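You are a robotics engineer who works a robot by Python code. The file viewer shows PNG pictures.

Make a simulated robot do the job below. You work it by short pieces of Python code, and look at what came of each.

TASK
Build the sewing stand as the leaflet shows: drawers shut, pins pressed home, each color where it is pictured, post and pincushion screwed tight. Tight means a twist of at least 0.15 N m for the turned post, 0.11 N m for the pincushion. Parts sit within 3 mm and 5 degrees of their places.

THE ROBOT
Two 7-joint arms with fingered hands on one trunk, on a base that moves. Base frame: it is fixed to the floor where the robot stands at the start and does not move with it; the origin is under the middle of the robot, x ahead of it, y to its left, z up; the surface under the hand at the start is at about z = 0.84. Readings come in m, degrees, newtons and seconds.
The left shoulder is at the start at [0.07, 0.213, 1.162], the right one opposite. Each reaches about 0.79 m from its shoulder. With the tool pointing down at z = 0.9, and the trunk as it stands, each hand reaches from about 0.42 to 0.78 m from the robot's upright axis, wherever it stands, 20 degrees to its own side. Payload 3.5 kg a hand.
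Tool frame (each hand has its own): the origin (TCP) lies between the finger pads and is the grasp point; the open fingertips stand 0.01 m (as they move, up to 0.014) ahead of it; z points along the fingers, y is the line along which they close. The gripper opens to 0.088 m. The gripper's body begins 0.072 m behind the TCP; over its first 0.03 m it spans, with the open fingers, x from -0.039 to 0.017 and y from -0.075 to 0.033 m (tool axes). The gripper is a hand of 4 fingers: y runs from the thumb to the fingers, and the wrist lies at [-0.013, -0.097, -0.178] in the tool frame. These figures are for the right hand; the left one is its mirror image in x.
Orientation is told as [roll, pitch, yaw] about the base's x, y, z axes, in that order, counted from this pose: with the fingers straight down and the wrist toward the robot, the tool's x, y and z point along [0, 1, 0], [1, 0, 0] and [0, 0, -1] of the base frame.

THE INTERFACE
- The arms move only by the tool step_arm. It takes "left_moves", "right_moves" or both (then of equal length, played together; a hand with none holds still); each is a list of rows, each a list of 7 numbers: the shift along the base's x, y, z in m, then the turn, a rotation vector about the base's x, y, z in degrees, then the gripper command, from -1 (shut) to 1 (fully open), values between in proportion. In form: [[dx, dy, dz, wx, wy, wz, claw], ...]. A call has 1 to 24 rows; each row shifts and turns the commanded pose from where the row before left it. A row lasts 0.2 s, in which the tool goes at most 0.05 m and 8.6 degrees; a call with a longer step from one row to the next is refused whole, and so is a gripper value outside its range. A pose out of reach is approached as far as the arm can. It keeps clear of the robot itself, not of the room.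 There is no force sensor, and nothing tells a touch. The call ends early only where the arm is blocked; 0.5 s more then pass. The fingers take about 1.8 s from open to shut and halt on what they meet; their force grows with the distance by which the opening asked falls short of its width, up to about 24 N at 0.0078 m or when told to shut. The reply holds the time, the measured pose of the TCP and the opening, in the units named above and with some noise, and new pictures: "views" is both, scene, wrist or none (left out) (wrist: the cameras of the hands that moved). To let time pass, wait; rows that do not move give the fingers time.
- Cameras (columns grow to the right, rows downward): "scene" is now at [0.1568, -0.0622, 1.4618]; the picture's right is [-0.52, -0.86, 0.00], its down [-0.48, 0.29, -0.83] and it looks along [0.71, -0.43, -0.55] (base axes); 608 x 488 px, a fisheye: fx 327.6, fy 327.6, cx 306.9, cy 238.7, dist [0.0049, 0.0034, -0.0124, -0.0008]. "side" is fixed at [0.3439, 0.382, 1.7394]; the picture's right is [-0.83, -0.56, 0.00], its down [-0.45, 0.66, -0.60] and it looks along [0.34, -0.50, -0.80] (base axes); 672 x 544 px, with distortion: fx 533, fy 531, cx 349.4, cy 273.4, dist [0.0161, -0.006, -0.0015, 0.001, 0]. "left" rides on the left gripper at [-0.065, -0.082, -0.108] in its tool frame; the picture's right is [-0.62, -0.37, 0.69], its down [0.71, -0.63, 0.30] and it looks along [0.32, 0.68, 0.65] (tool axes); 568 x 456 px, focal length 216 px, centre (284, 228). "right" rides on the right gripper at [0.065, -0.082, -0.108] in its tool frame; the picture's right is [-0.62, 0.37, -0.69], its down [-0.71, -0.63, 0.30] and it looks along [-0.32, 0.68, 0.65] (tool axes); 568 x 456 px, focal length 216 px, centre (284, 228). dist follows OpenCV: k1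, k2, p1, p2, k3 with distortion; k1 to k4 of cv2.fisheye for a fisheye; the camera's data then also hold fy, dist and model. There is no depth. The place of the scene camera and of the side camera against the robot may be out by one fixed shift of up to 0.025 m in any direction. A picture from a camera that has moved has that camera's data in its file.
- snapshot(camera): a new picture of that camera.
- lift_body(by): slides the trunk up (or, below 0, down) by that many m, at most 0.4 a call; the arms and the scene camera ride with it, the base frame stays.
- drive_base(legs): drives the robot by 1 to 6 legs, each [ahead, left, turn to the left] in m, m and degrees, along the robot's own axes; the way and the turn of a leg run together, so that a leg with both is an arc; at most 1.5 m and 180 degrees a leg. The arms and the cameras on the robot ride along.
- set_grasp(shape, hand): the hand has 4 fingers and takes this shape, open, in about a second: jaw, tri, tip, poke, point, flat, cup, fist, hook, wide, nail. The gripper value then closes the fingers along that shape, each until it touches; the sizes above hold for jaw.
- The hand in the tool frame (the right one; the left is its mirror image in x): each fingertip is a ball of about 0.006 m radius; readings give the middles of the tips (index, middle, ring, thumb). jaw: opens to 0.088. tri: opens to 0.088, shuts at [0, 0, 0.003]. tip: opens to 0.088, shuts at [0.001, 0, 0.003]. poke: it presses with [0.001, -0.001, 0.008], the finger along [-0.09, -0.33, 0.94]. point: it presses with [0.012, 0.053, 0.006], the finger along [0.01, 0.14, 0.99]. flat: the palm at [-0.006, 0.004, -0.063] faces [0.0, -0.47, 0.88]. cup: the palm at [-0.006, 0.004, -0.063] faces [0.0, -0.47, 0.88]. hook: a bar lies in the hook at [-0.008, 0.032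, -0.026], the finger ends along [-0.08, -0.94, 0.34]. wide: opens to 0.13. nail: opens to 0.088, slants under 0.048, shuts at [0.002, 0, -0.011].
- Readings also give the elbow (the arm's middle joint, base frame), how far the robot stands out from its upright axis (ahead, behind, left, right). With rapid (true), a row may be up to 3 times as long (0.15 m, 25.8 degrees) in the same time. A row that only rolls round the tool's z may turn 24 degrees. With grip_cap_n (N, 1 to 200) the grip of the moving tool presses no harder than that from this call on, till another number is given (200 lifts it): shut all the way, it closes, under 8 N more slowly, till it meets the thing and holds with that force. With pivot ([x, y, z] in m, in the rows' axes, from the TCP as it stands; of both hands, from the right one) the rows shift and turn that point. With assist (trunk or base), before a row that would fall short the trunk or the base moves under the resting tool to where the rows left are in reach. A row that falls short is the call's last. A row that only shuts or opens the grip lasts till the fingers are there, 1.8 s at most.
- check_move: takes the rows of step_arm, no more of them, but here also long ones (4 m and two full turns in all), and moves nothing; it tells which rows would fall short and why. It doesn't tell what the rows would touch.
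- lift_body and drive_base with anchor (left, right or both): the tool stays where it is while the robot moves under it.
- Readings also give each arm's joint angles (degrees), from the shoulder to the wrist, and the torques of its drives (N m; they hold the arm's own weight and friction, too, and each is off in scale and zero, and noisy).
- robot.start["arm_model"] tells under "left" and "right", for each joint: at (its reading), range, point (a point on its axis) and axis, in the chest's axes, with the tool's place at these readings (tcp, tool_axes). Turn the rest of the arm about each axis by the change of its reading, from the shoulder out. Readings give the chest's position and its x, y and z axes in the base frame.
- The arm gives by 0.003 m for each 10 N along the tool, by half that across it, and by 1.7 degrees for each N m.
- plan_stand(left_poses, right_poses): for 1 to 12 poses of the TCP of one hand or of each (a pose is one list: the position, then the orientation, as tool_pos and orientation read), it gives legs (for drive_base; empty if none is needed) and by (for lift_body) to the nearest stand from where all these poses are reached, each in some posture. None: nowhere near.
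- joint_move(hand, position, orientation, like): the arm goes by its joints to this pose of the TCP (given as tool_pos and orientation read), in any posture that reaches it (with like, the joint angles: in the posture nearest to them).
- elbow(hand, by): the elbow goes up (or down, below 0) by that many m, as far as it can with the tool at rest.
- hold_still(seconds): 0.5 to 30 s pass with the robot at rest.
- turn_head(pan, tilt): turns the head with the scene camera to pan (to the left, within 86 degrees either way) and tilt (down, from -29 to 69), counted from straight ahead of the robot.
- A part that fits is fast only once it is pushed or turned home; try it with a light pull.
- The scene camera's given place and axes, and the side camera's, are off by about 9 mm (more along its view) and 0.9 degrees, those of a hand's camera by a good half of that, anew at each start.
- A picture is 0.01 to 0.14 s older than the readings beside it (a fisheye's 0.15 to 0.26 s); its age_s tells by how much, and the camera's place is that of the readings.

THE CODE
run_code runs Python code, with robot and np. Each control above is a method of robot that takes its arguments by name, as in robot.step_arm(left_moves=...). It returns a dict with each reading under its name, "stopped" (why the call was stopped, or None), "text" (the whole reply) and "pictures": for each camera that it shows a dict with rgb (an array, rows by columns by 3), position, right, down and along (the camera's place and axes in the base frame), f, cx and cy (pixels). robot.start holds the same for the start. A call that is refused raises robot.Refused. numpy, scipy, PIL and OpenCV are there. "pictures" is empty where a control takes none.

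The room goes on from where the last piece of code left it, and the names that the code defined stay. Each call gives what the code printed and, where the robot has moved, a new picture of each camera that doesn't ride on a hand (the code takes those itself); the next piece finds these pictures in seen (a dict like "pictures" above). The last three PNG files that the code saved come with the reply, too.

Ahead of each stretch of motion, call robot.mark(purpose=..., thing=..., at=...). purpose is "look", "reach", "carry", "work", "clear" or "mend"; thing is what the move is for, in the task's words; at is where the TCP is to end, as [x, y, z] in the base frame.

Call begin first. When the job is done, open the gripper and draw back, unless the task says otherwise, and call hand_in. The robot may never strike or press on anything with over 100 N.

Request:
begin()

```text
The code runs in /workdir/runs/start0.
time: 0.0
left_tool_pos: [0.5364, 0.1655, 1.1513]
left_orientation: [0.0, 0.1, 0.0]
left_finger_gap: 0.0878
left_shape: jaw
left_fingertips: [[-0.0046, 0.0499, 0.0015], [0.0094, 0.0503, 0.0034], [0.0228, 0.0501, 0.0], [-0.001, -0.0502, 0.0009]]
left_joint angles: [153.1, 25.1, 44.6, 101.1, 52.9, -16.9, -17.9]
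left_joint torques: [10.18, -0.93, 5.2, -3.09, -0.32, 0.3, -0.05]
left_elbow: [0.2133, 0.3167, 1.397]
right_tool_pos: [0.4673, -0.31, 1.1444]
right_orientation: [0.0, 0.0, 0.0]
right_finger_gap: 0.0878
right_shape: jaw
right_fingertips: [[0.0051, 0.0491, 0.0015], [-0.0081, 0.0501, 0.0026], [-0.0227, 0.0498, -0.0002], [0.0001, -0.0505, 0.0006]]
right_joint angles: [163.3, -15.0, -45.6, 115.7, -46.1, -18.4, -4.0]
right_joint torques: [8.09, -1.27, -2.06, -4.45, -0.18, 0.34, 0.03]
right_elbow: [0.1761, -0.1561, 1.4326]
trunk travel left (down, up): [-0.725, 0.115]
robot x, y, heading: [0.0039, -0.0004, -0.3]
stands out: [0.601, 0.265, 0.394, 0.361]
chest position: [0.0023, -0.0002, 1.1612]
chest axes: [[1.0, 0.0, -0.0027], [0.0, 1.0, -0.0001], [0.0027, 0.0001, 1.0]]
head pan, tilt: [-31.2, 33.6]
at 0 s; pictures: scene, side
```

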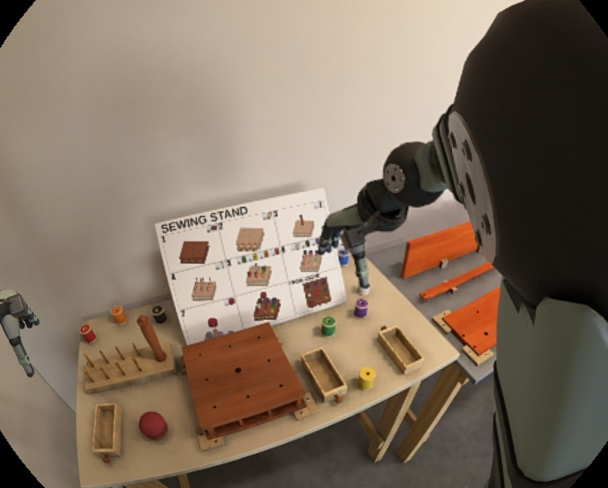

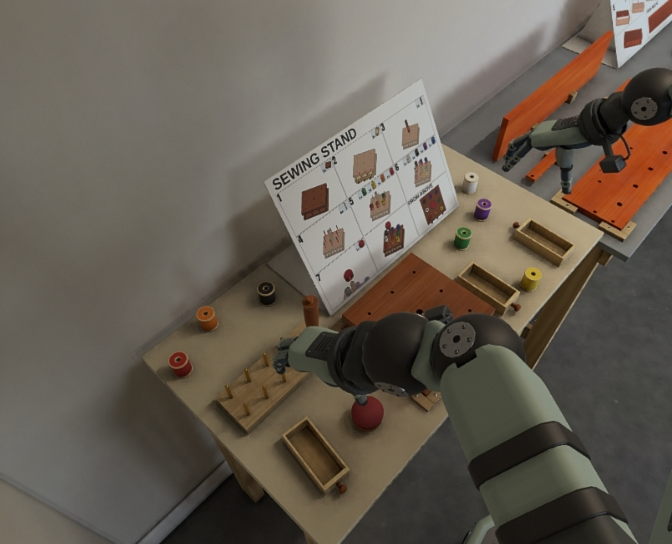

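```python
from PIL import Image
import os, json
print(robot.start.keys())
print(robot.start['arm_model'])
def save(img,name,box=None,s=1):
    im=Image.fromarray(img)
    if box: im=im.crop(box)
    if s!=1: im=im.resize((int(im.width*s),int(im.height*s)),Image.LANCZOS)
    im.save(name)
P=robot.start['pictures']
for k,v in P.items(): print(k,{a:b for a,b in v.items() if a!='rgb'})
save(P['scene']['rgb'],'a.png',(140,175,360,355),5)
save(P['side']['rgb'],'b.png',(250,70,480,320),4)
r=robot.snapshot(camera='right')
print(r['text'])
save(r['pictures']['right']['rgb'],'c.png',s=2)
```

```text
dict_keys(['stopped', 'text', 'time', 'left_tool_pos', 'left_orientation', 'left_finger_gap', 'left_shape', 'left_fingertips', 'left_joint angles', 'left_joint torques', 'left_elbow', 'right_tool_pos', 'right_orientation', 'right_finger_gap', 'right_shape', 'right_fingertips', 'right_joint angles', 'right_joint torques', 'right_elbow', 'trunk travel left (down, up)', 'robot x, y, heading', 'stands out', 'chest position', 'chest axes', 'head pan, tilt', 'pictures', 'arm_model'])
{'left': {'at': [153.05, 25.05, 44.57, 101.09, 52.89, -16.91, -17.85], 'range': [[-66.0, 170.0], [-23.0, 147.0], [-147.0, 147.0], [2.0, 144.0], [-84.0, 84.0], [-115.0, 115.0], [-172.0, 172.0]], 'point': [[0.0669, 0.1453, 0.0003], [0.0669, 0.2128, 0.0004], [0.103, 0.2503, 0.0719], [0.2097, 0.3194, 0.2374], [0.3755, 0.1716, 0.2134], [0.4334, 0.178, 0.1704], [0.4667, 0.178, 0.1267]], 'axis': [[0.0, -1.0, -0.0001], [-0.8926, 0.0, 0.4508], [-0.4084, -0.4234, -0.8087], [0.4905, 0.6454, -0.5856], [0.5488, 0.2933, 0.7828], [0.244, -0.9519, 0.1855], [-0.6054, 0.0, 0.7959]], 'slides': [False, False, False, False, False, False, False], 'tcp': [0.531, 0.1654, -0.0069], 'tool_axes': [[0.0, 1.0, 0.0001], [1.0, 0.0, 0.0045],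 [0.0045, 0.0001, -1.0]]}, 'right': {'at': [163.26, -15.01, -45.63, 115.7, -46.13, -18.44, -4.0], 'range': [[-66.0, 170.0], [-23.0, 147.0], [-147.0, 147.0], [2.0, 144.0], [-84.0, 84.0], [-115.0, 115.0], [-172.0, 172.0]], 'point': [[0.0669, -0.1455, 0.0003], [0.0669, -0.213, 0.0003], [0.0913, -0.19, 0.0823], [0.1691, -0.1565, 0.2729], [0.3033, -0.3212, 0.2033], [0.3629, -0.3228, 0.1625], [0.3962, -0.3228, 0.1187]], 'axis': [[0.0, -1.0, -0.0001], [0.9584, 0.0, -0.2854], [0.2757, 0.2589, 0.9257], [0.6335, 0.6754, -0.3776], [-0.562, 0.0662, -0.8245], [-0.0555, -0.9976, -0.0422], [0.6052, 0.0, -0.7961]], 'slides': [False, False, False, False, False, False, False], 'tcp': [0.4606, -0.3102, -0.0149], 'tool_axes': [[0.0, 1.0, 0.0], [1.0, 0.0, 0.0043], [0.0043, 0.0, -1.0]]}}
scene {'position': array([ 0.1568, -0.0622,  1.4618]), 'right': array([-0.5178, -0.8555,  0.0014]), 'down': array([-0.4751,  0.2862, -0.8321]), 'along': array([ 0.7114, -0.4315, -0.5546]), 'f': 327.6, 'cx': 306.9, 'cy': 238.7, 'fy': 327.6, 'dist': array([ 0.0049,  0.0034, -0.0124, -0.0008]), 'model': 'fisheye', 'age_s': 0.176}
right {'position': array([ 0.3873, -0.2441,  1.2525]), 'right': array([ 0.3693, -0.6206,  0.6916]), 'down': array([-0.6314, -0.7138, -0.3033]), 'along': array([ 0.6819, -0.3246, -0.6554]), 'f': 216.3, 'cx': 284.0, 'cy': 228.0, 'age_s': 0.11}
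left {'position': array([0.4568, 0.0997, 1.2596]), 'right': array([-0.3685, -0.6197, -0.6929]), 'down': array([-0.6314,  0.7139, -0.3027]), 'along': array([ 0.6823,  0.3259, -0.6544]), 'f': 216.3, 'cx': 284.0, 'cy': 228.0, 'age_s': 0.091}
side {'position': array([0.3439, 0.382 , 1.7394]), 'right': array([-0.8289, -0.5594,  0.    ]), 'down': array([-0.4475,  0.6631, -0.6   ]), 'along': array([ 0.3356, -0.4973, -0.8   ]), 'f': 533.0, 'cx': 349.4, 'cy': 273.4, 'fy': 531.0, 'dist': array([ 0.0161, -0.006 , -0.0015,  0.001 ,  0.    ]), 'model': 'radial', 'age_s': 0.1}
taken
at 0 s; pictures: a.png, b.png, c.png
```

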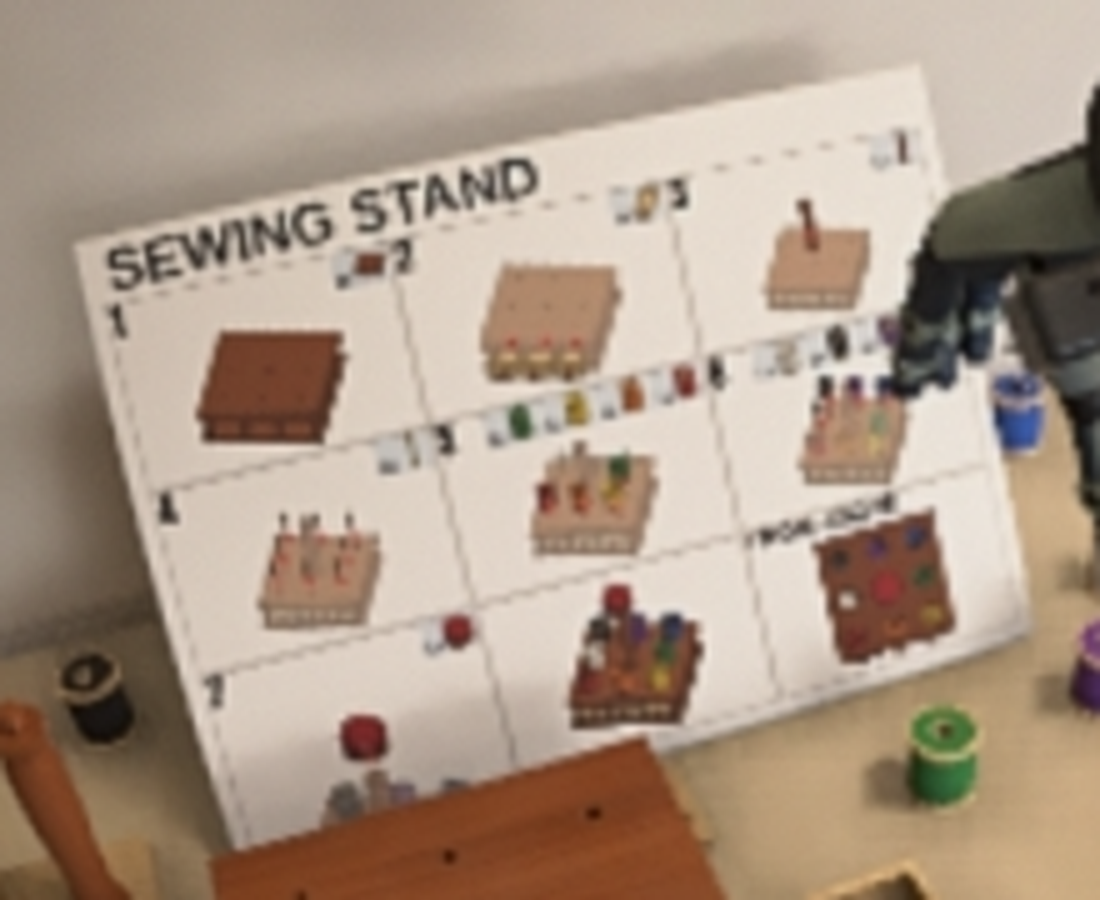

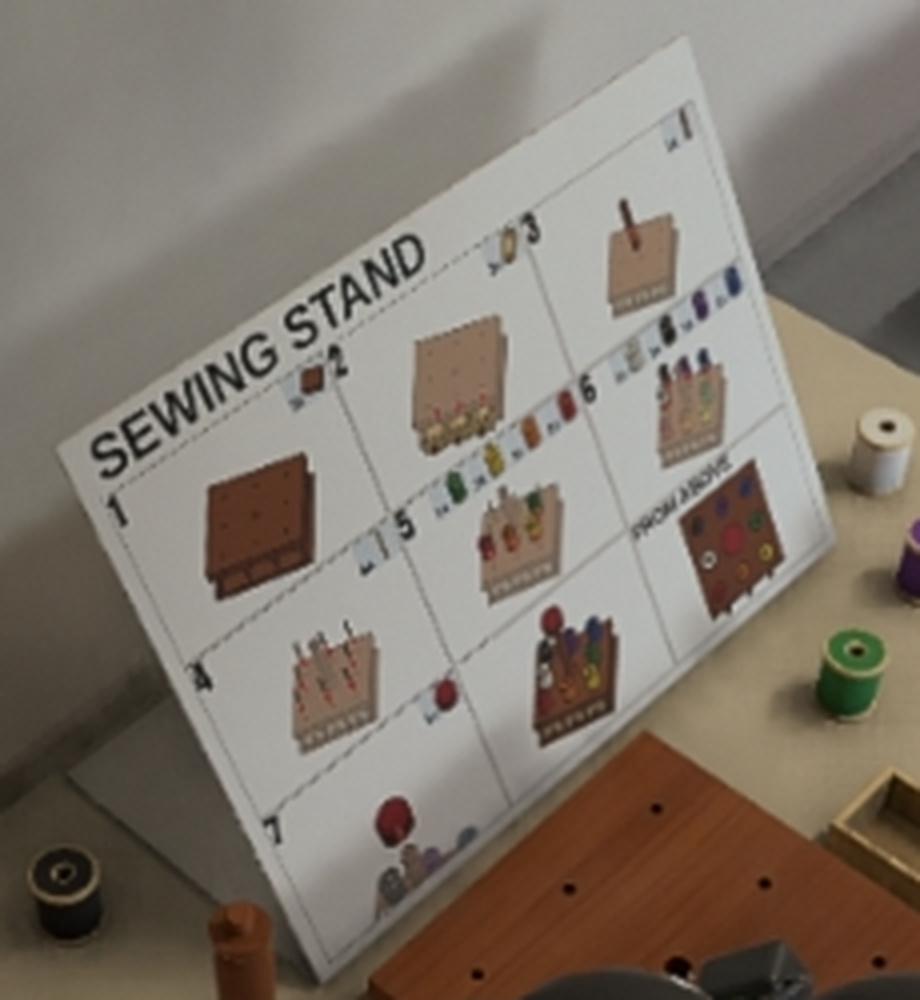

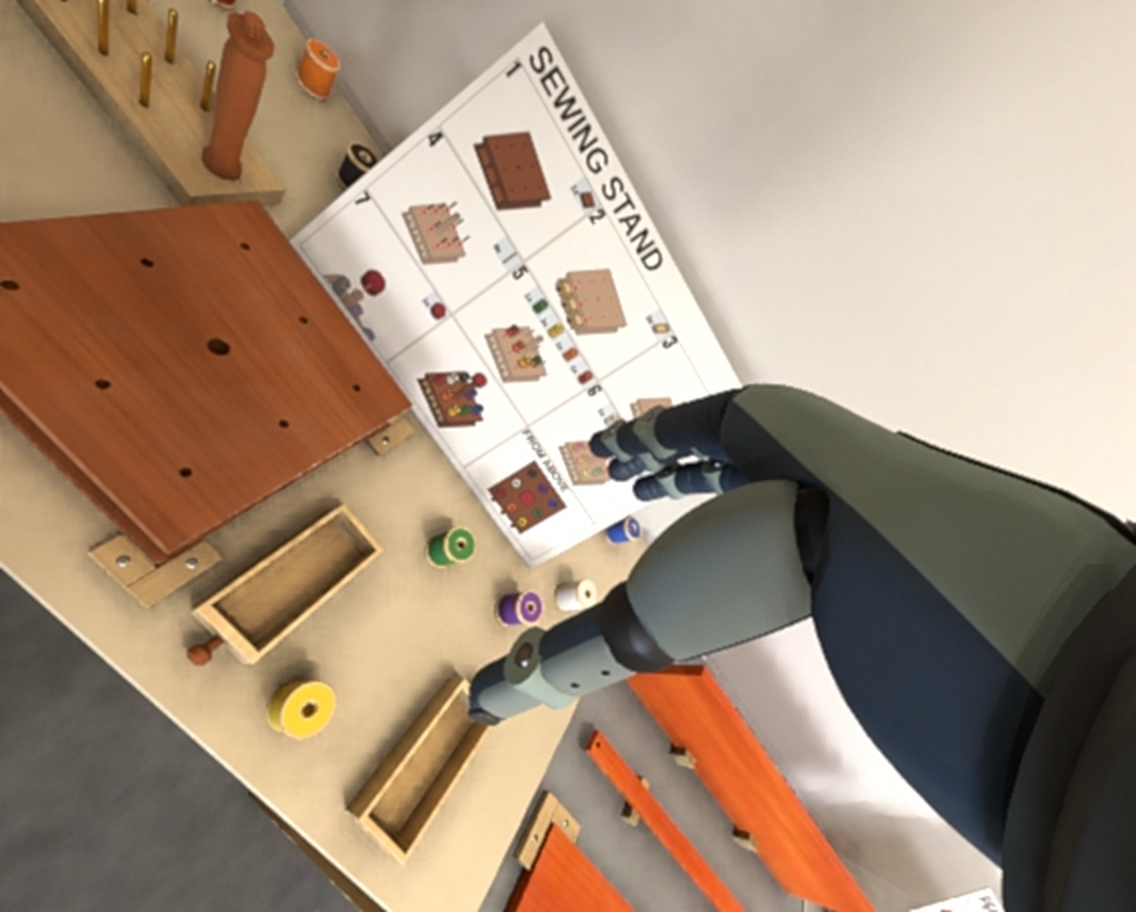

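```python
def snap(cam,n=1):
    ims=[]
    for i in range(n):
        r=robot.snapshot(camera=cam); p=r['pictures'][cam]; ims.append(p['rgb'].astype(float))
    p=dict(p); p['rgb']=np.clip(np.mean(ims,0)+.5,0,255).astype(np.uint8)
    return p
L0=snap('left',6); R0=snap('right',6); S0=snap('scene',6); D0=snap('side',6)
save(L0['rgb'],'a.png',s=2.2)
save(S0['rgb'],'b.png',(60,280,480,488),3.3)
save(D0['rgb'],'c.png',(130,150,620,544),2.6)
```

```text
at 0 s; pictures: a.png, b.png, c.png
```

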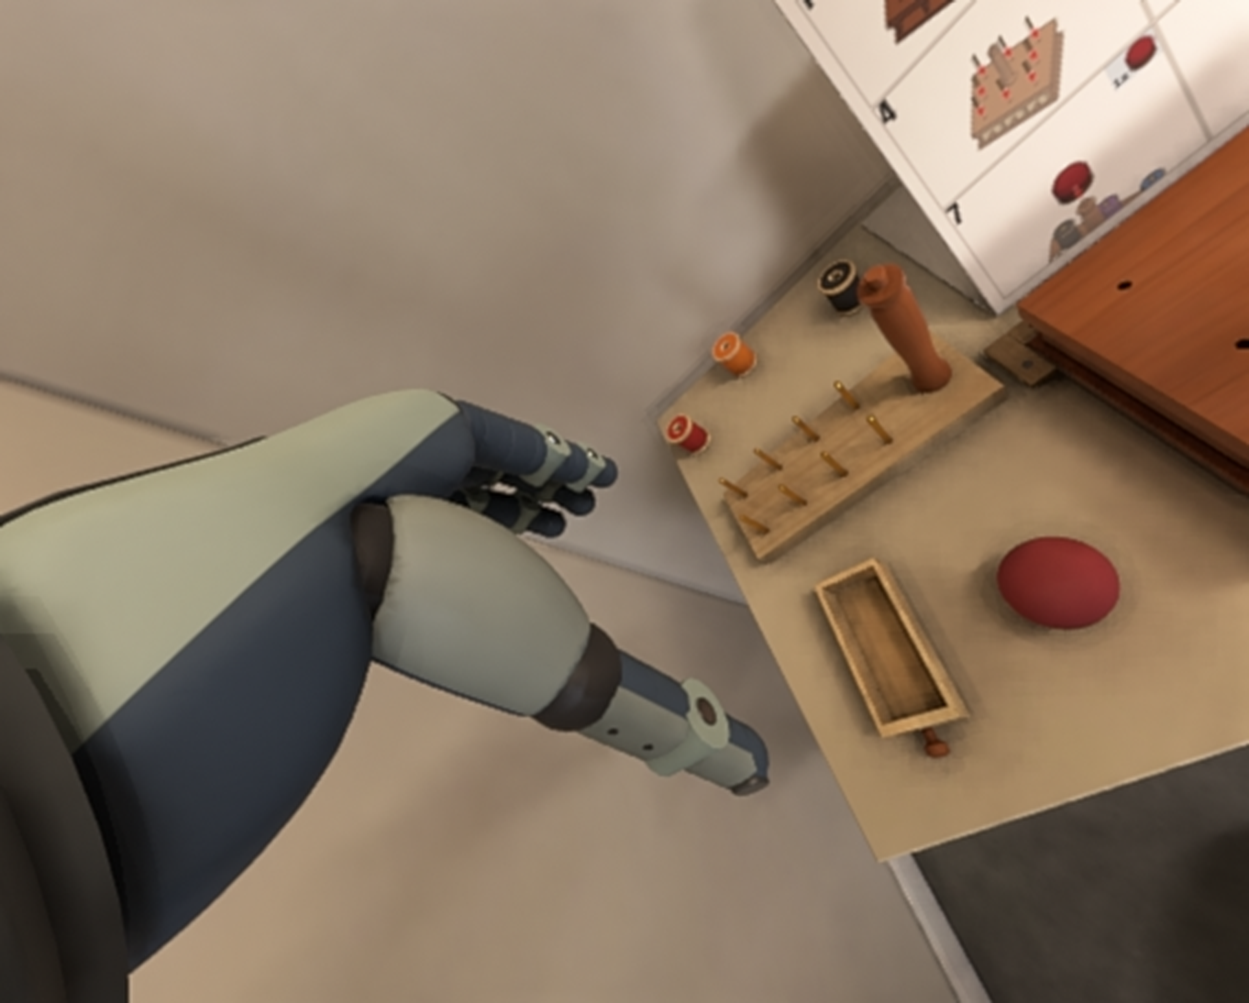

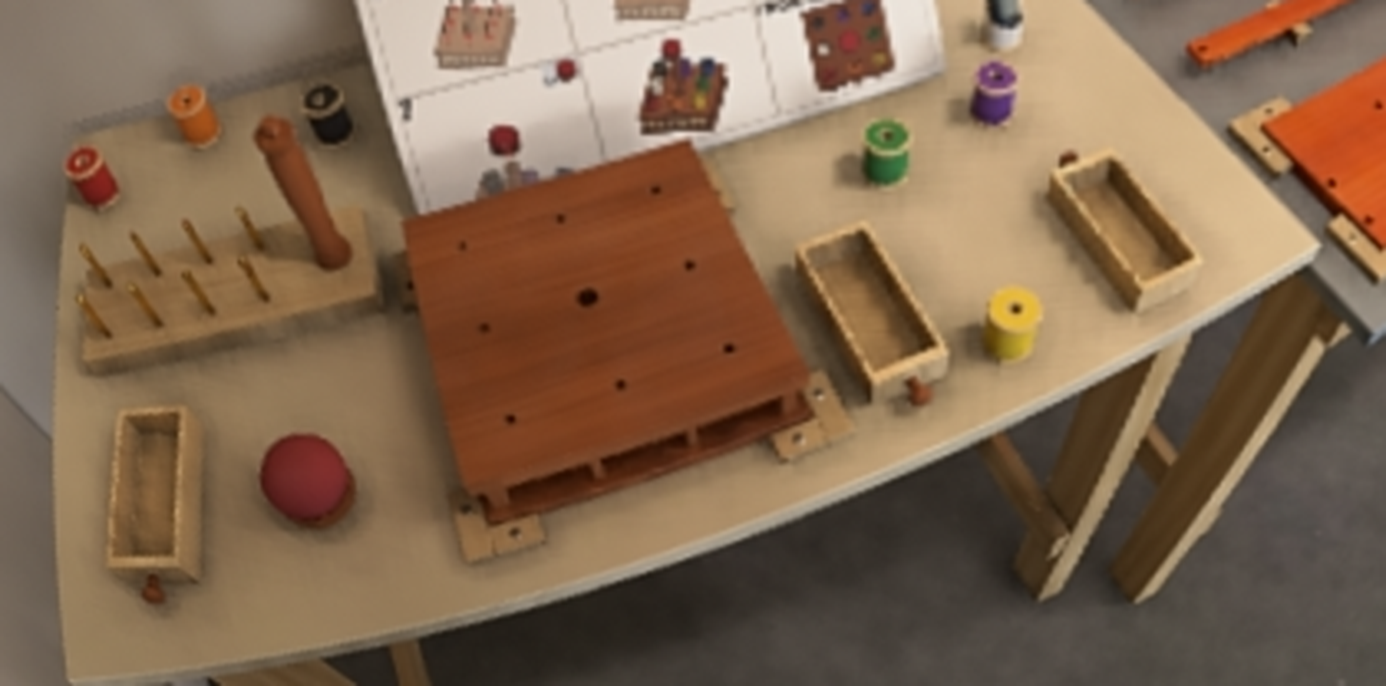

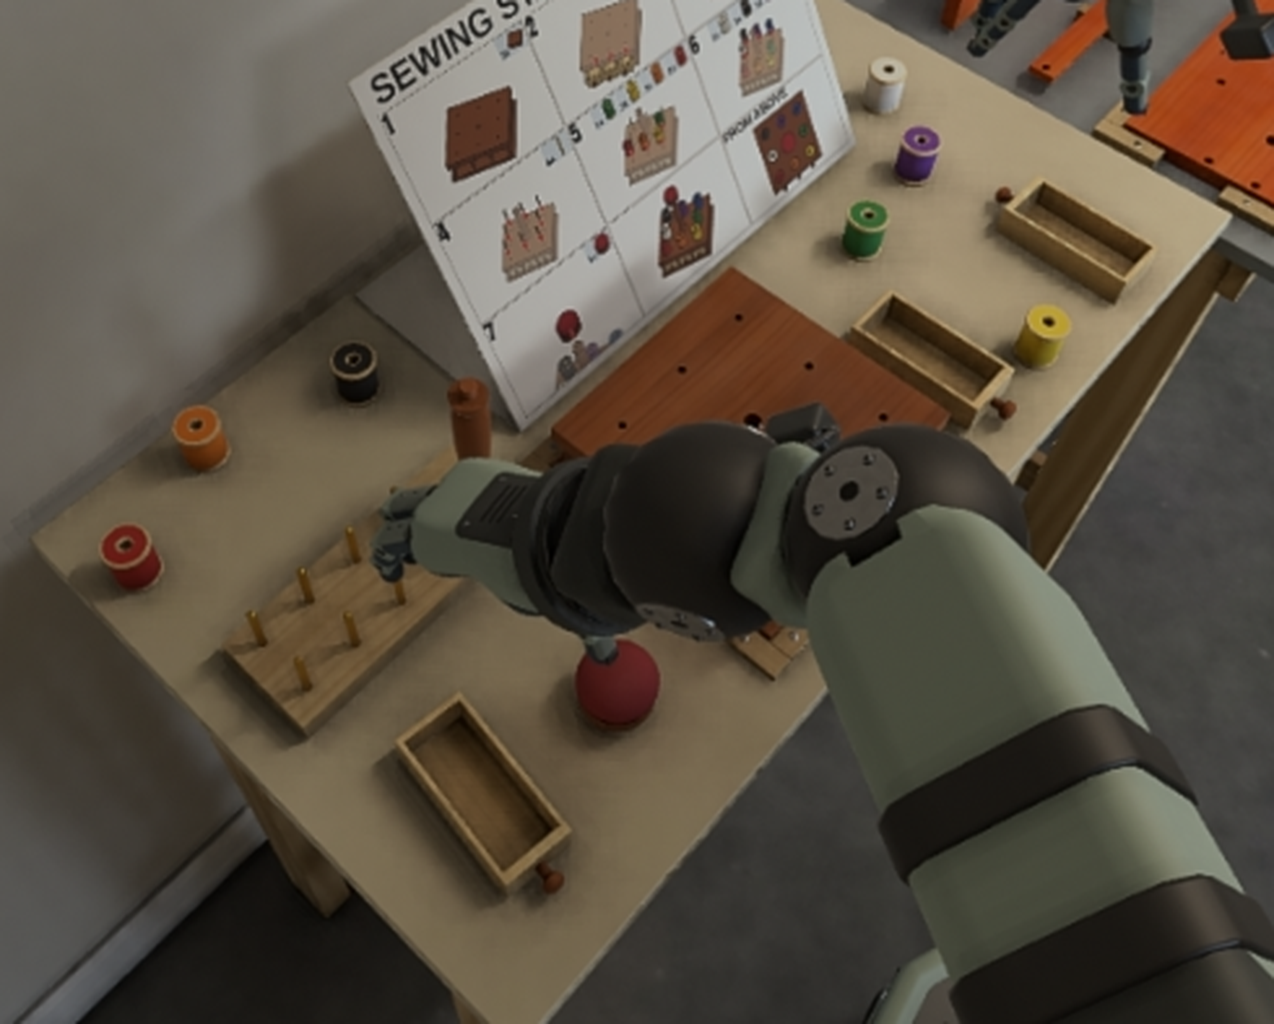

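```python
import cv2
from scipy.spatial.transform import Rotation as Rot
from scipy.optimize import least_squares
np.set_printoptions(precision=4,suppress=True,linewidth=150)
def camR(c): return np.array([c['right'],c['down'],c['along']]).T
def proj(c,X):
    X=np.atleast_2d(np.asarray(X,float)); Y=(X-c['position'])@camR(c)
    m=c.get('model'); f=c['f']; fy=c.get('fy',f)
    if m=='fisheye':
        r=np.hypot(Y[:,0],Y[:,1]); th=np.arctan2(r,Y[:,2]); k=c['dist']
        td=th*(1+k[0]*th**2+k[1]*th**4+k[2]*th**6+k[3]*th**8)
        x=Y[:,0]/r*td; y=Y[:,1]/r*td
    else:
        x=Y[:,0]/Y[:,2]; y=Y[:,1]/Y[:,2]
        if m=='radial':
            k1,k2,p1,p2,k3=c['dist']; r2=x*x+y*y; g=1+k1*r2+k2*r2**2+k3*r2**3
            x,y=x*g+2*p1*x*y+p2*(r2+2*x*x), y*g+p1*(r2+2*y*y)+2*p2*x*y
    return np.stack([f*x+c['cx'],fy*y+c['cy']],1)
def ray(c,uv):
    m=c.get('model'); f=c['f']; fy=c.get('fy',f)
    K=np.array([[f,0,c['cx']],[0,fy,c['cy']],[0,0,1.]]); p=np.array(uv,float).reshape(1,1,2)
    if m=='fisheye': x,y=cv2.fisheye.undistortPoints(p,K,np.array(c['dist'])).ravel()
    elif m=='radial': x,y=cv2.undistortPoints(p,K,np.array(c['dist'])).ravel()
    else: x,y=(uv[0]-c['cx'])/f,(uv[1]-c['cy'])/f
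    d=camR(c)@np.array([x,y,1]); return d/np.linalg.norm(d)
def onz(c,uv,z):
    d=ray(c,uv); return c['position']+d*(z-c['position'][2])/d[2]
def tri(obs):
    A=np.zeros((3,3)); b=np.zeros(3)
    for c,uv in obs:
        d=ray(c,uv); M=np.eye(3)-np.outer(d,d); A+=M; b+=M@c['position']
    X=np.linalg.solve(A,b)
    return X,[np.round(proj(c,X)[0]-np.array(uv),1) for c,uv in obs]
from PIL import ImageDraw
def zoom(c,box,s,name,pts=None,grid=10):
    im=Image.fromarray(c['rgb']).crop(box); im=im.resize((int(im.width*s),int(im.height*s)),Image.BICUBIC)
    d=ImageDraw.Draw(im)
    if grid:
        for x in range((box[0]//grid+1)*grid,box[2],grid):
            X=(x-box[0]+.5)*s; d.line([(X,0),(X,6)],fill=(0,255,255)); d.text((X+1,6),str(x),fill=(0,255,255))
        for y in range((box[1]//grid+1)*grid,box[3],grid):
            Y=(y-box[1]+.5)*s; d.line([(0,Y),(6,Y)],fill=(0,255,255)); d.text((8,Y-5),str(y),fill=(0,255,255))
    if pts is not None:
        for u,v in pts:
            X=(u-box[0]+.5)*s; Y=(v-box[1]+.5)*s
            d.line([(X-4,Y),(X+4,Y)],fill=(0,255,0)); d.line([(X,Y-4),(X,Y+4)],fill=(0,255,0))
    im.save(name)
zoom(R0,(180,120,320,290),7,'a.png',grid=0)
zoom(D0,(345,90,465,270),6,'b.png',grid=0)
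zoom(S0,(225,205,345,330),8,'c.png',grid=0)
```

```text
at 0 s; pictures: a.png, b.png, c.png
```

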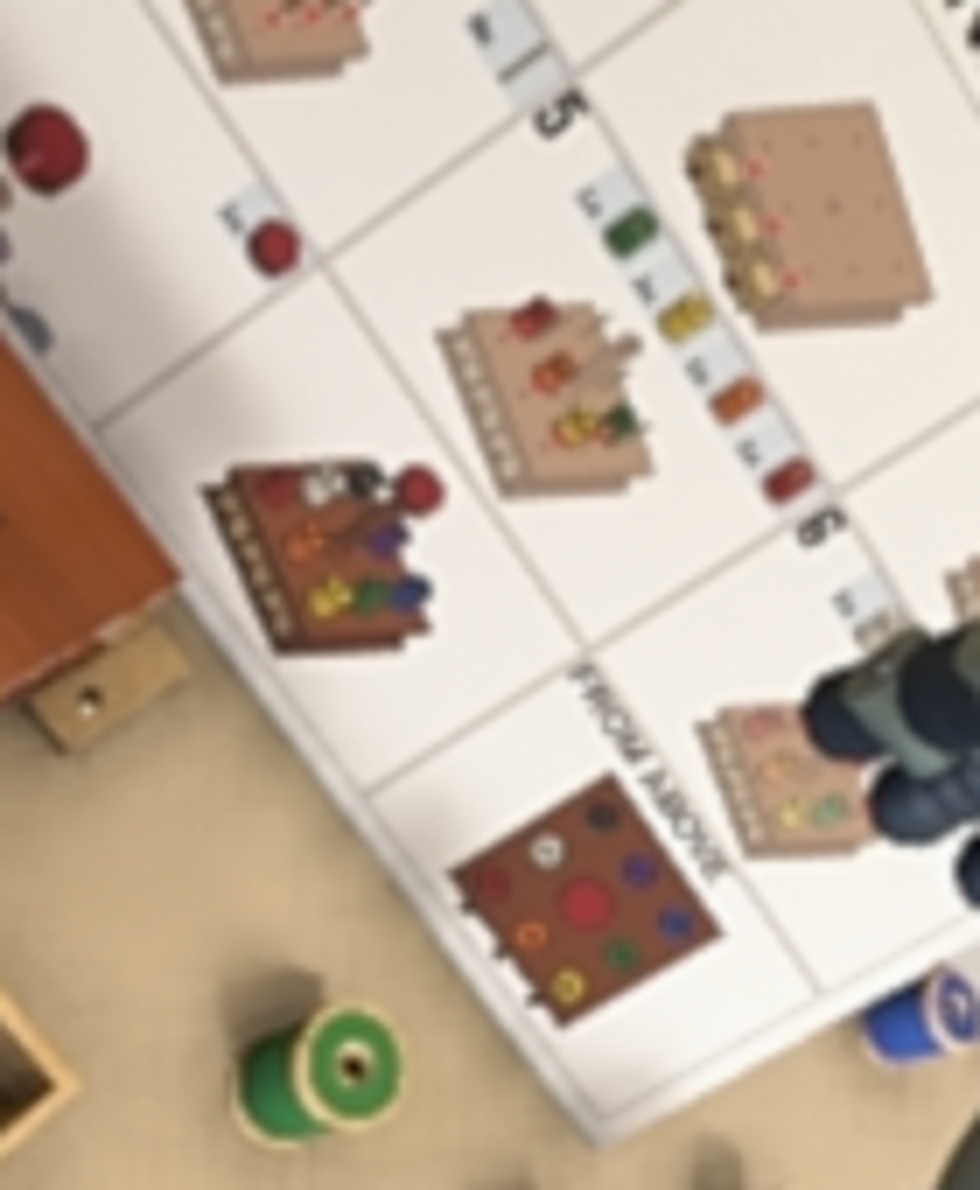

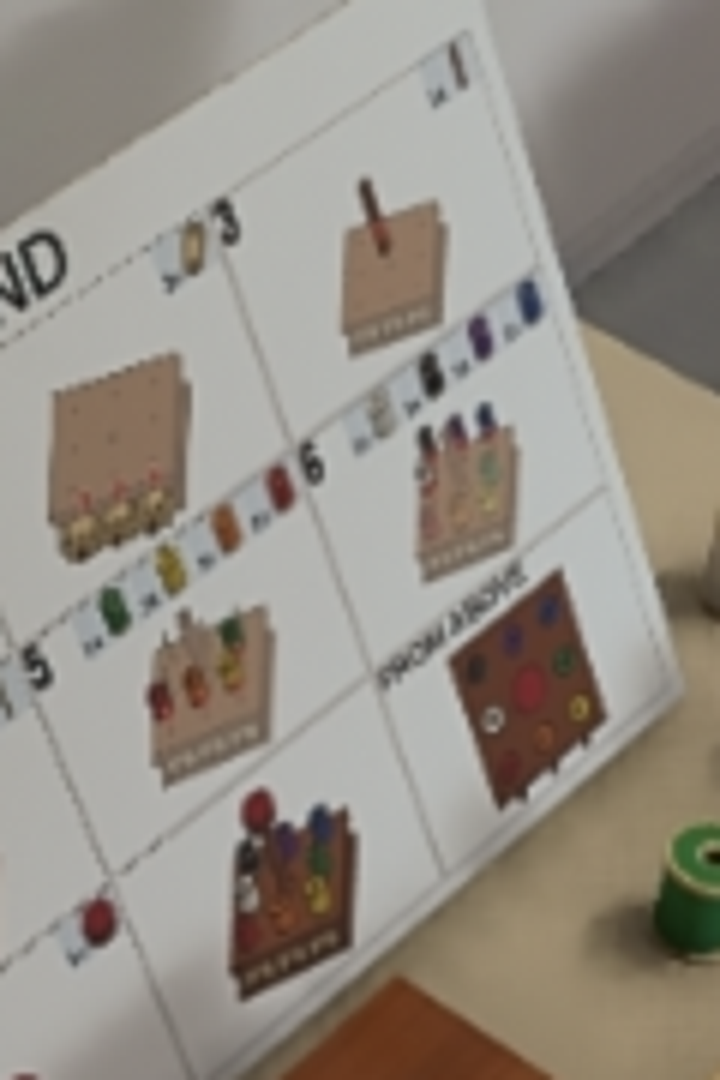

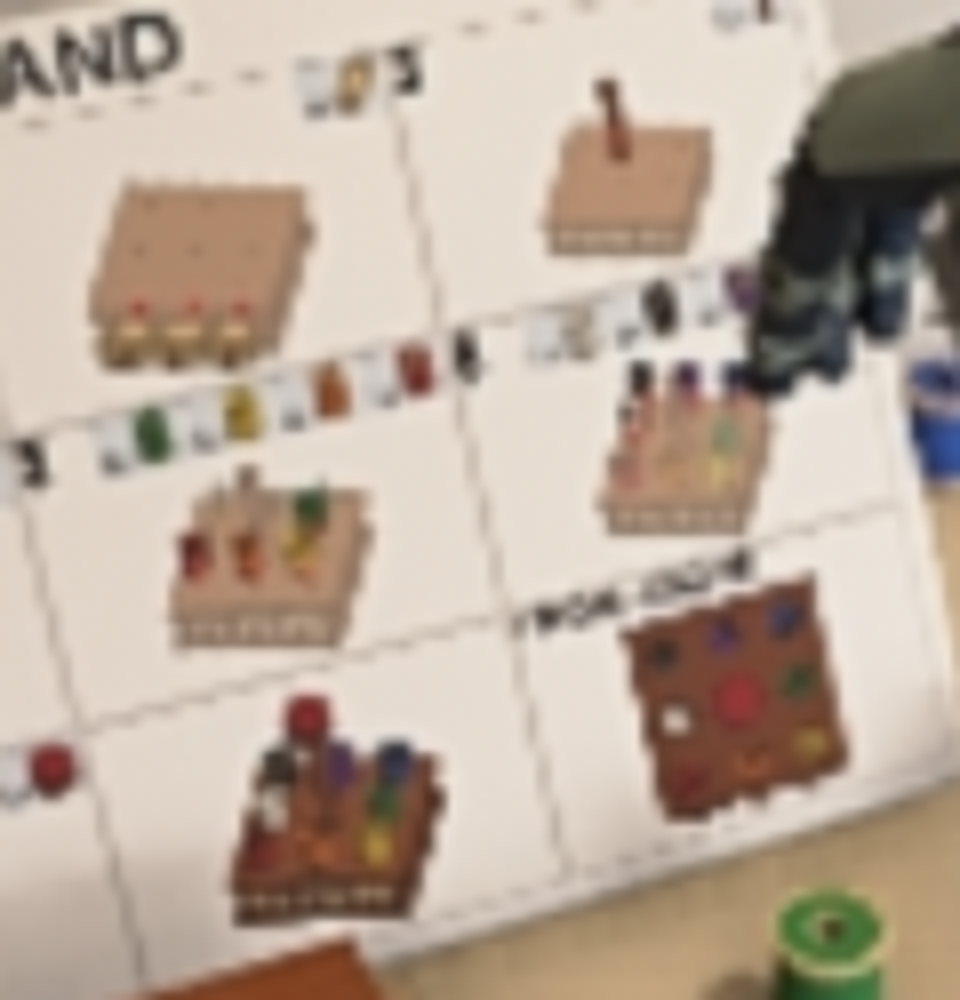

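```python
zoom(R0,(0,80,220,310),5,'a.png')
zoom(S0,(170,310,340,460),7,'b.png')
zoom(D0,(330,240,530,360),6,'c.png')
```

```text
at 0 s; pictures: a.png, b.png, c.png
```

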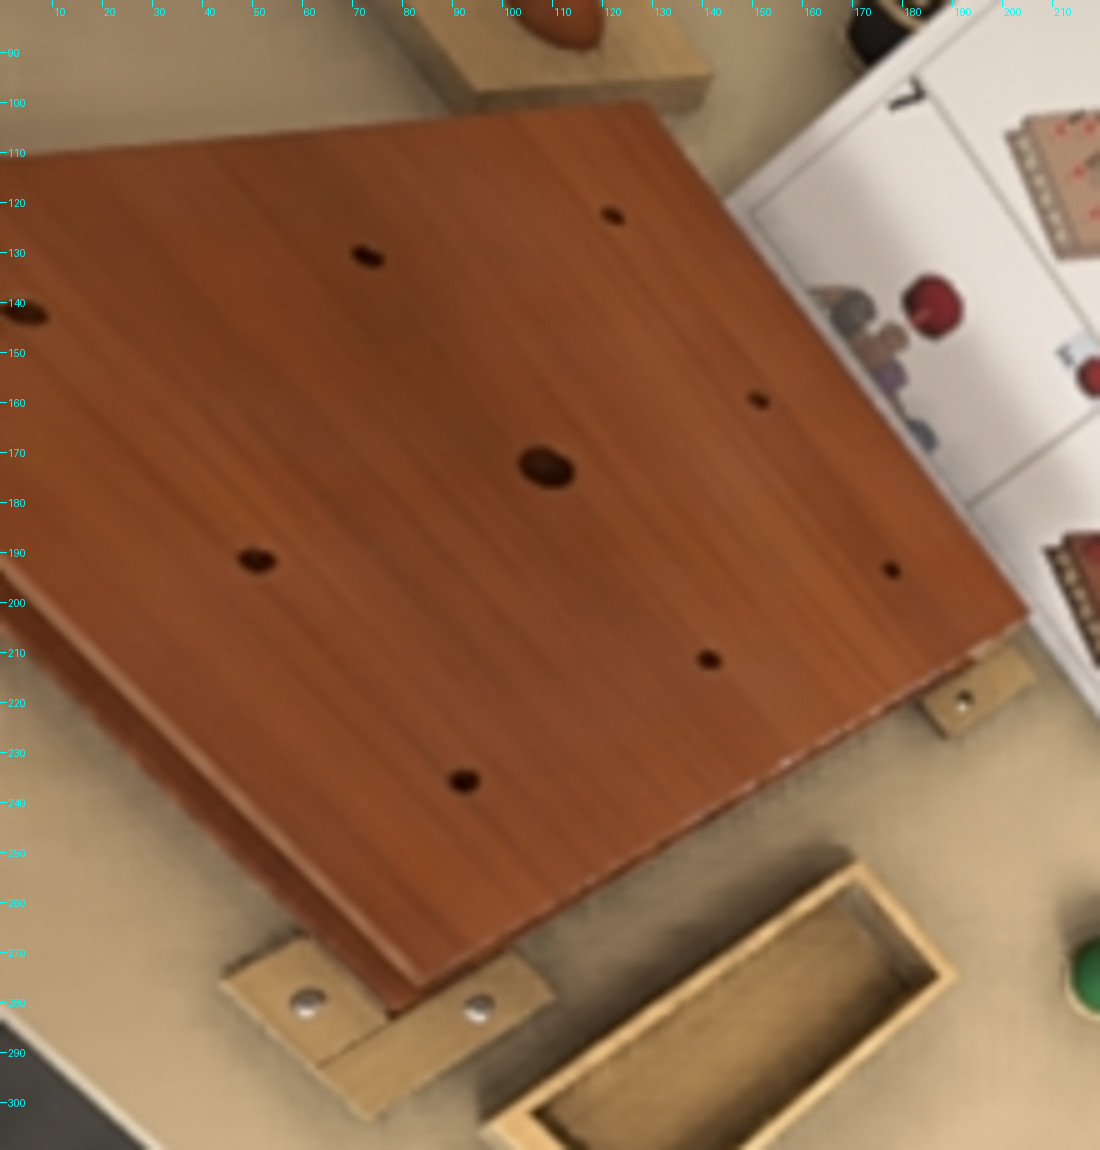

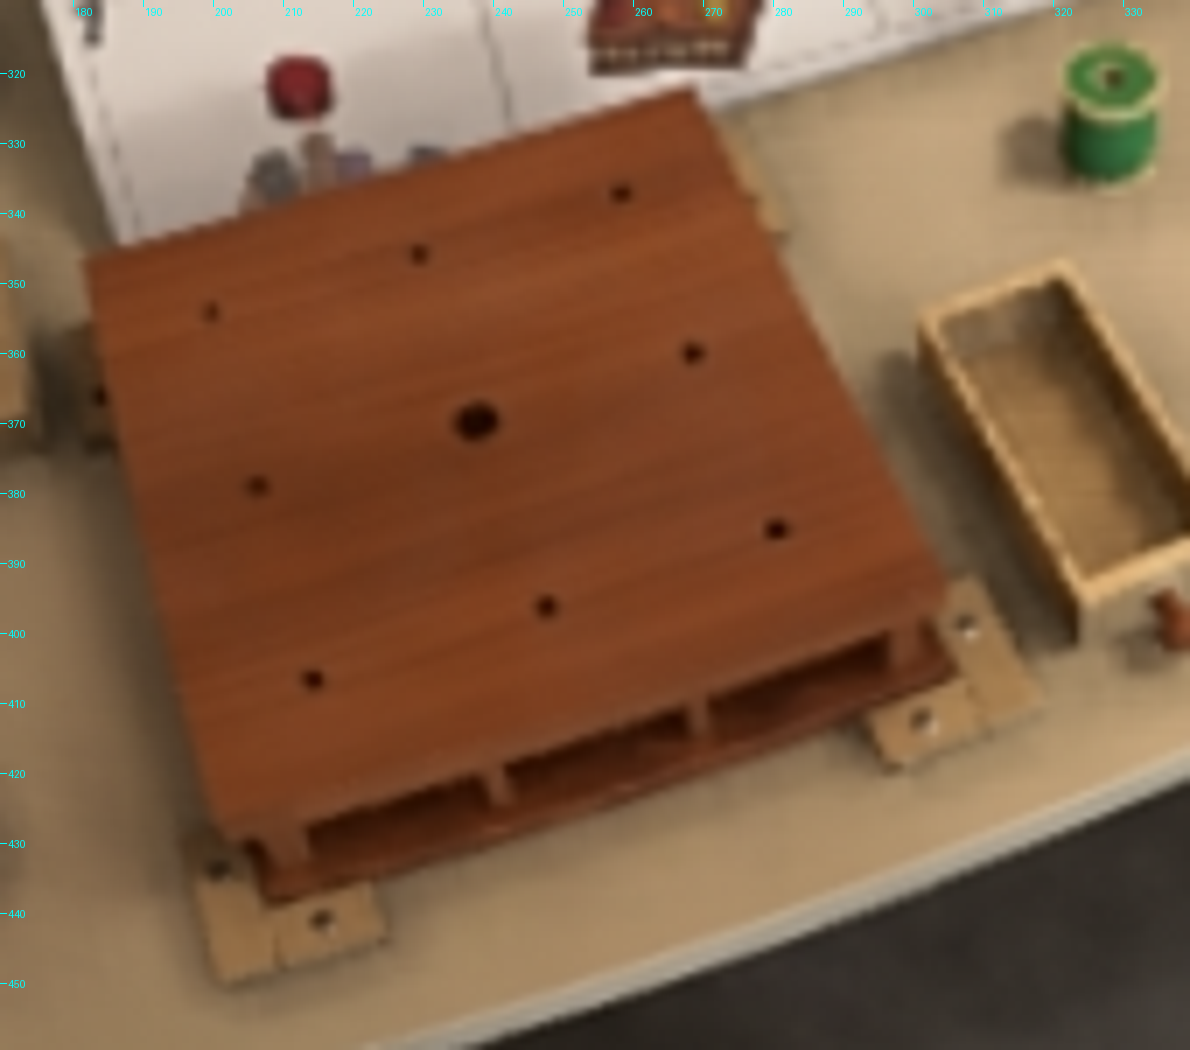

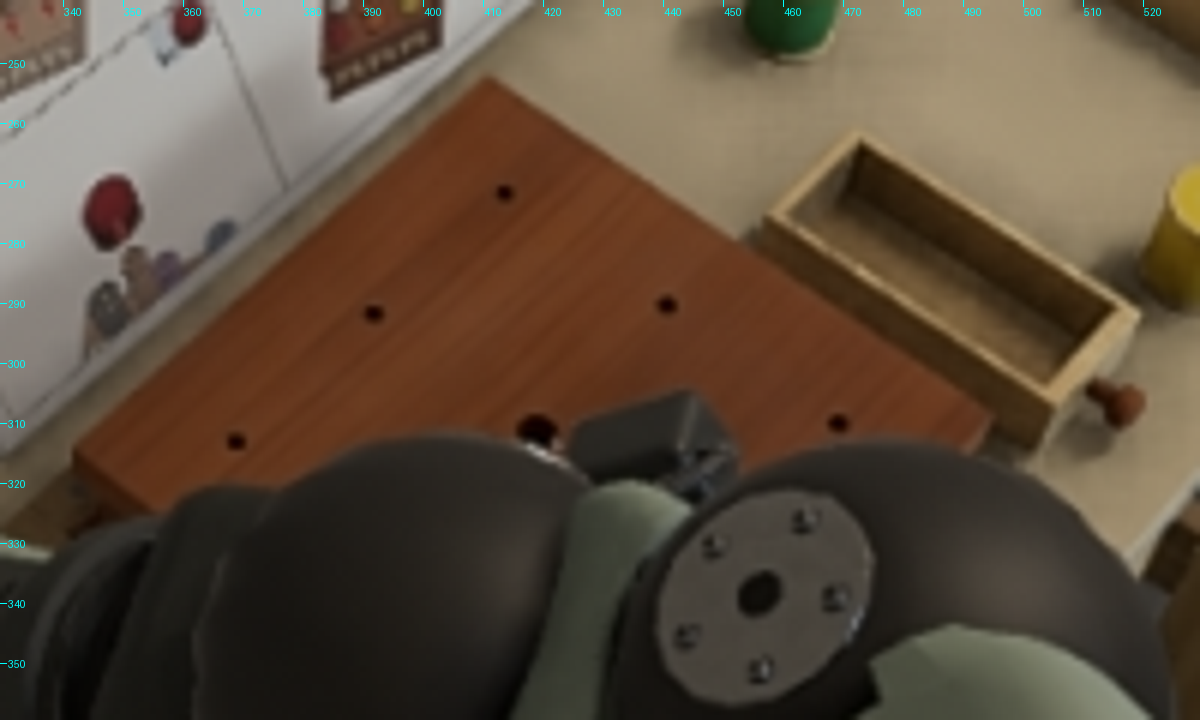

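```python
def blob(c,uv,r=4,thr=0.25):
    g=c['rgb'].astype(float).sum(2); u,v=uv
    for it in range(3):
        x0,y0=int(round(u)),int(round(v)); 
        xs=np.arange(max(0,x0-r),min(g.shape[1],x0+r+1)); ys=np.arange(max(0,y0-r),min(g.shape[0],y0+r+1))
        w=g[np.ix_(ys,xs)]; bg=np.percentile(w,75); d=np.clip((bg-w)/(bg-w.min()+1e-6)-thr,0,0.5)
        u=(d.sum(0)@xs)/d.sum(); v=(d.sum(1)@ys)/d.sum()
    return np.array([u,v])
def zp(box,s,X,Y): return (box[0]+X/s-.5,box[1]+Y/s-.5)
H={}
bR=(0,80); bS=(170,310); bD=(330,240)
hr={'BL':(612,216),'BM':(758,400),'BR':(891,570),'ML':(367,257),'C':(546,468),'MR':(709,660),'FL':(25,313),'FM':(256,560),'FR':(463,781)}
hs={'BL':(211,312),'BM':(419,254),'BR':(621,193),'ML':(257,486),'C':(476,421),'MR':(693,352),'FL':(313,680),'FM':(546,606),'FR':(777,530)}
hd={'BL':(236,441),'BM':(374,313),'BR':(505,192),'MR':(667,305),'FR':(838,423)}
OBS={}
for k in hr:
    o=[('R0',blob(R0,zp(bR,5,*hr[k]),8 if k=='C' else 6)),('S0',blob(S0,zp(bS,7,*hs[k]),6 if k=='C' else 4))]
    if k in hd: o.append(('D0',blob(D0,zp(bD,6,*hd[k]))))
    if k=='BL': o.append(('L0',blob(L0,(1124/2.2,285/2.2),6)))
    OBS[k]=o
CAM={'R0':R0,'S0':S0,'D0':D0,'L0':L0}
for k,o in OBS.items(): print(k,*tri([(CAM[a],b) for a,b in o]))
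zoom(L0,(290,100,480,270),6.5,'a.png')
zoom(S0,(70,295,190,405),9,'b.png')
zoom(D0,(160,270,330,440),7,'c.png')
```

```text
BL [ 0.6167 -0.0794  0.9093] [array([-6.3,  0.7]), array([ 1.1, -3.6]), array([-2.2, -2.1]), array([0.8, 3.8])]
BM [ 0.606  -0.1438  0.9087] [array([-6.1,  1.6]), array([ 0.7, -2.3]), array([-2.1, -1.4])]
BR [ 0.595  -0.2076  0.9111] [array([-5.2,  1.6]), array([ 0.7, -1.7]), array([-1.9, -1.6])]
ML [ 0.5649 -0.0645  0.8885] [array([-2.6,  3.8]), array([-2. , -2.4])]
C [ 0.555  -0.1323  0.889 ] [array([-1.7,  3.2]), array([-1.9, -1.8])]
MR [ 0.5315 -0.199   0.9088] [array([-6.1,  3.1]), array([ 0. , -1.6]), array([-2.4, -1.8])]
FL [ 0.4965 -0.055   0.889 ] [array([-3.1,  5.3]), array([-2.7, -2.4])]
FM [ 0.4865 -0.1234  0.8909] [array([-1.9,  4.4]), array([-2.4, -1.7])]
FR [ 0.4678 -0.1905  0.9057] [array([-7.2,  5.3]), array([-0.8, -1.3]), array([-3. , -1.9])]
at 0 s; pictures: a.png, b.png, c.png
```

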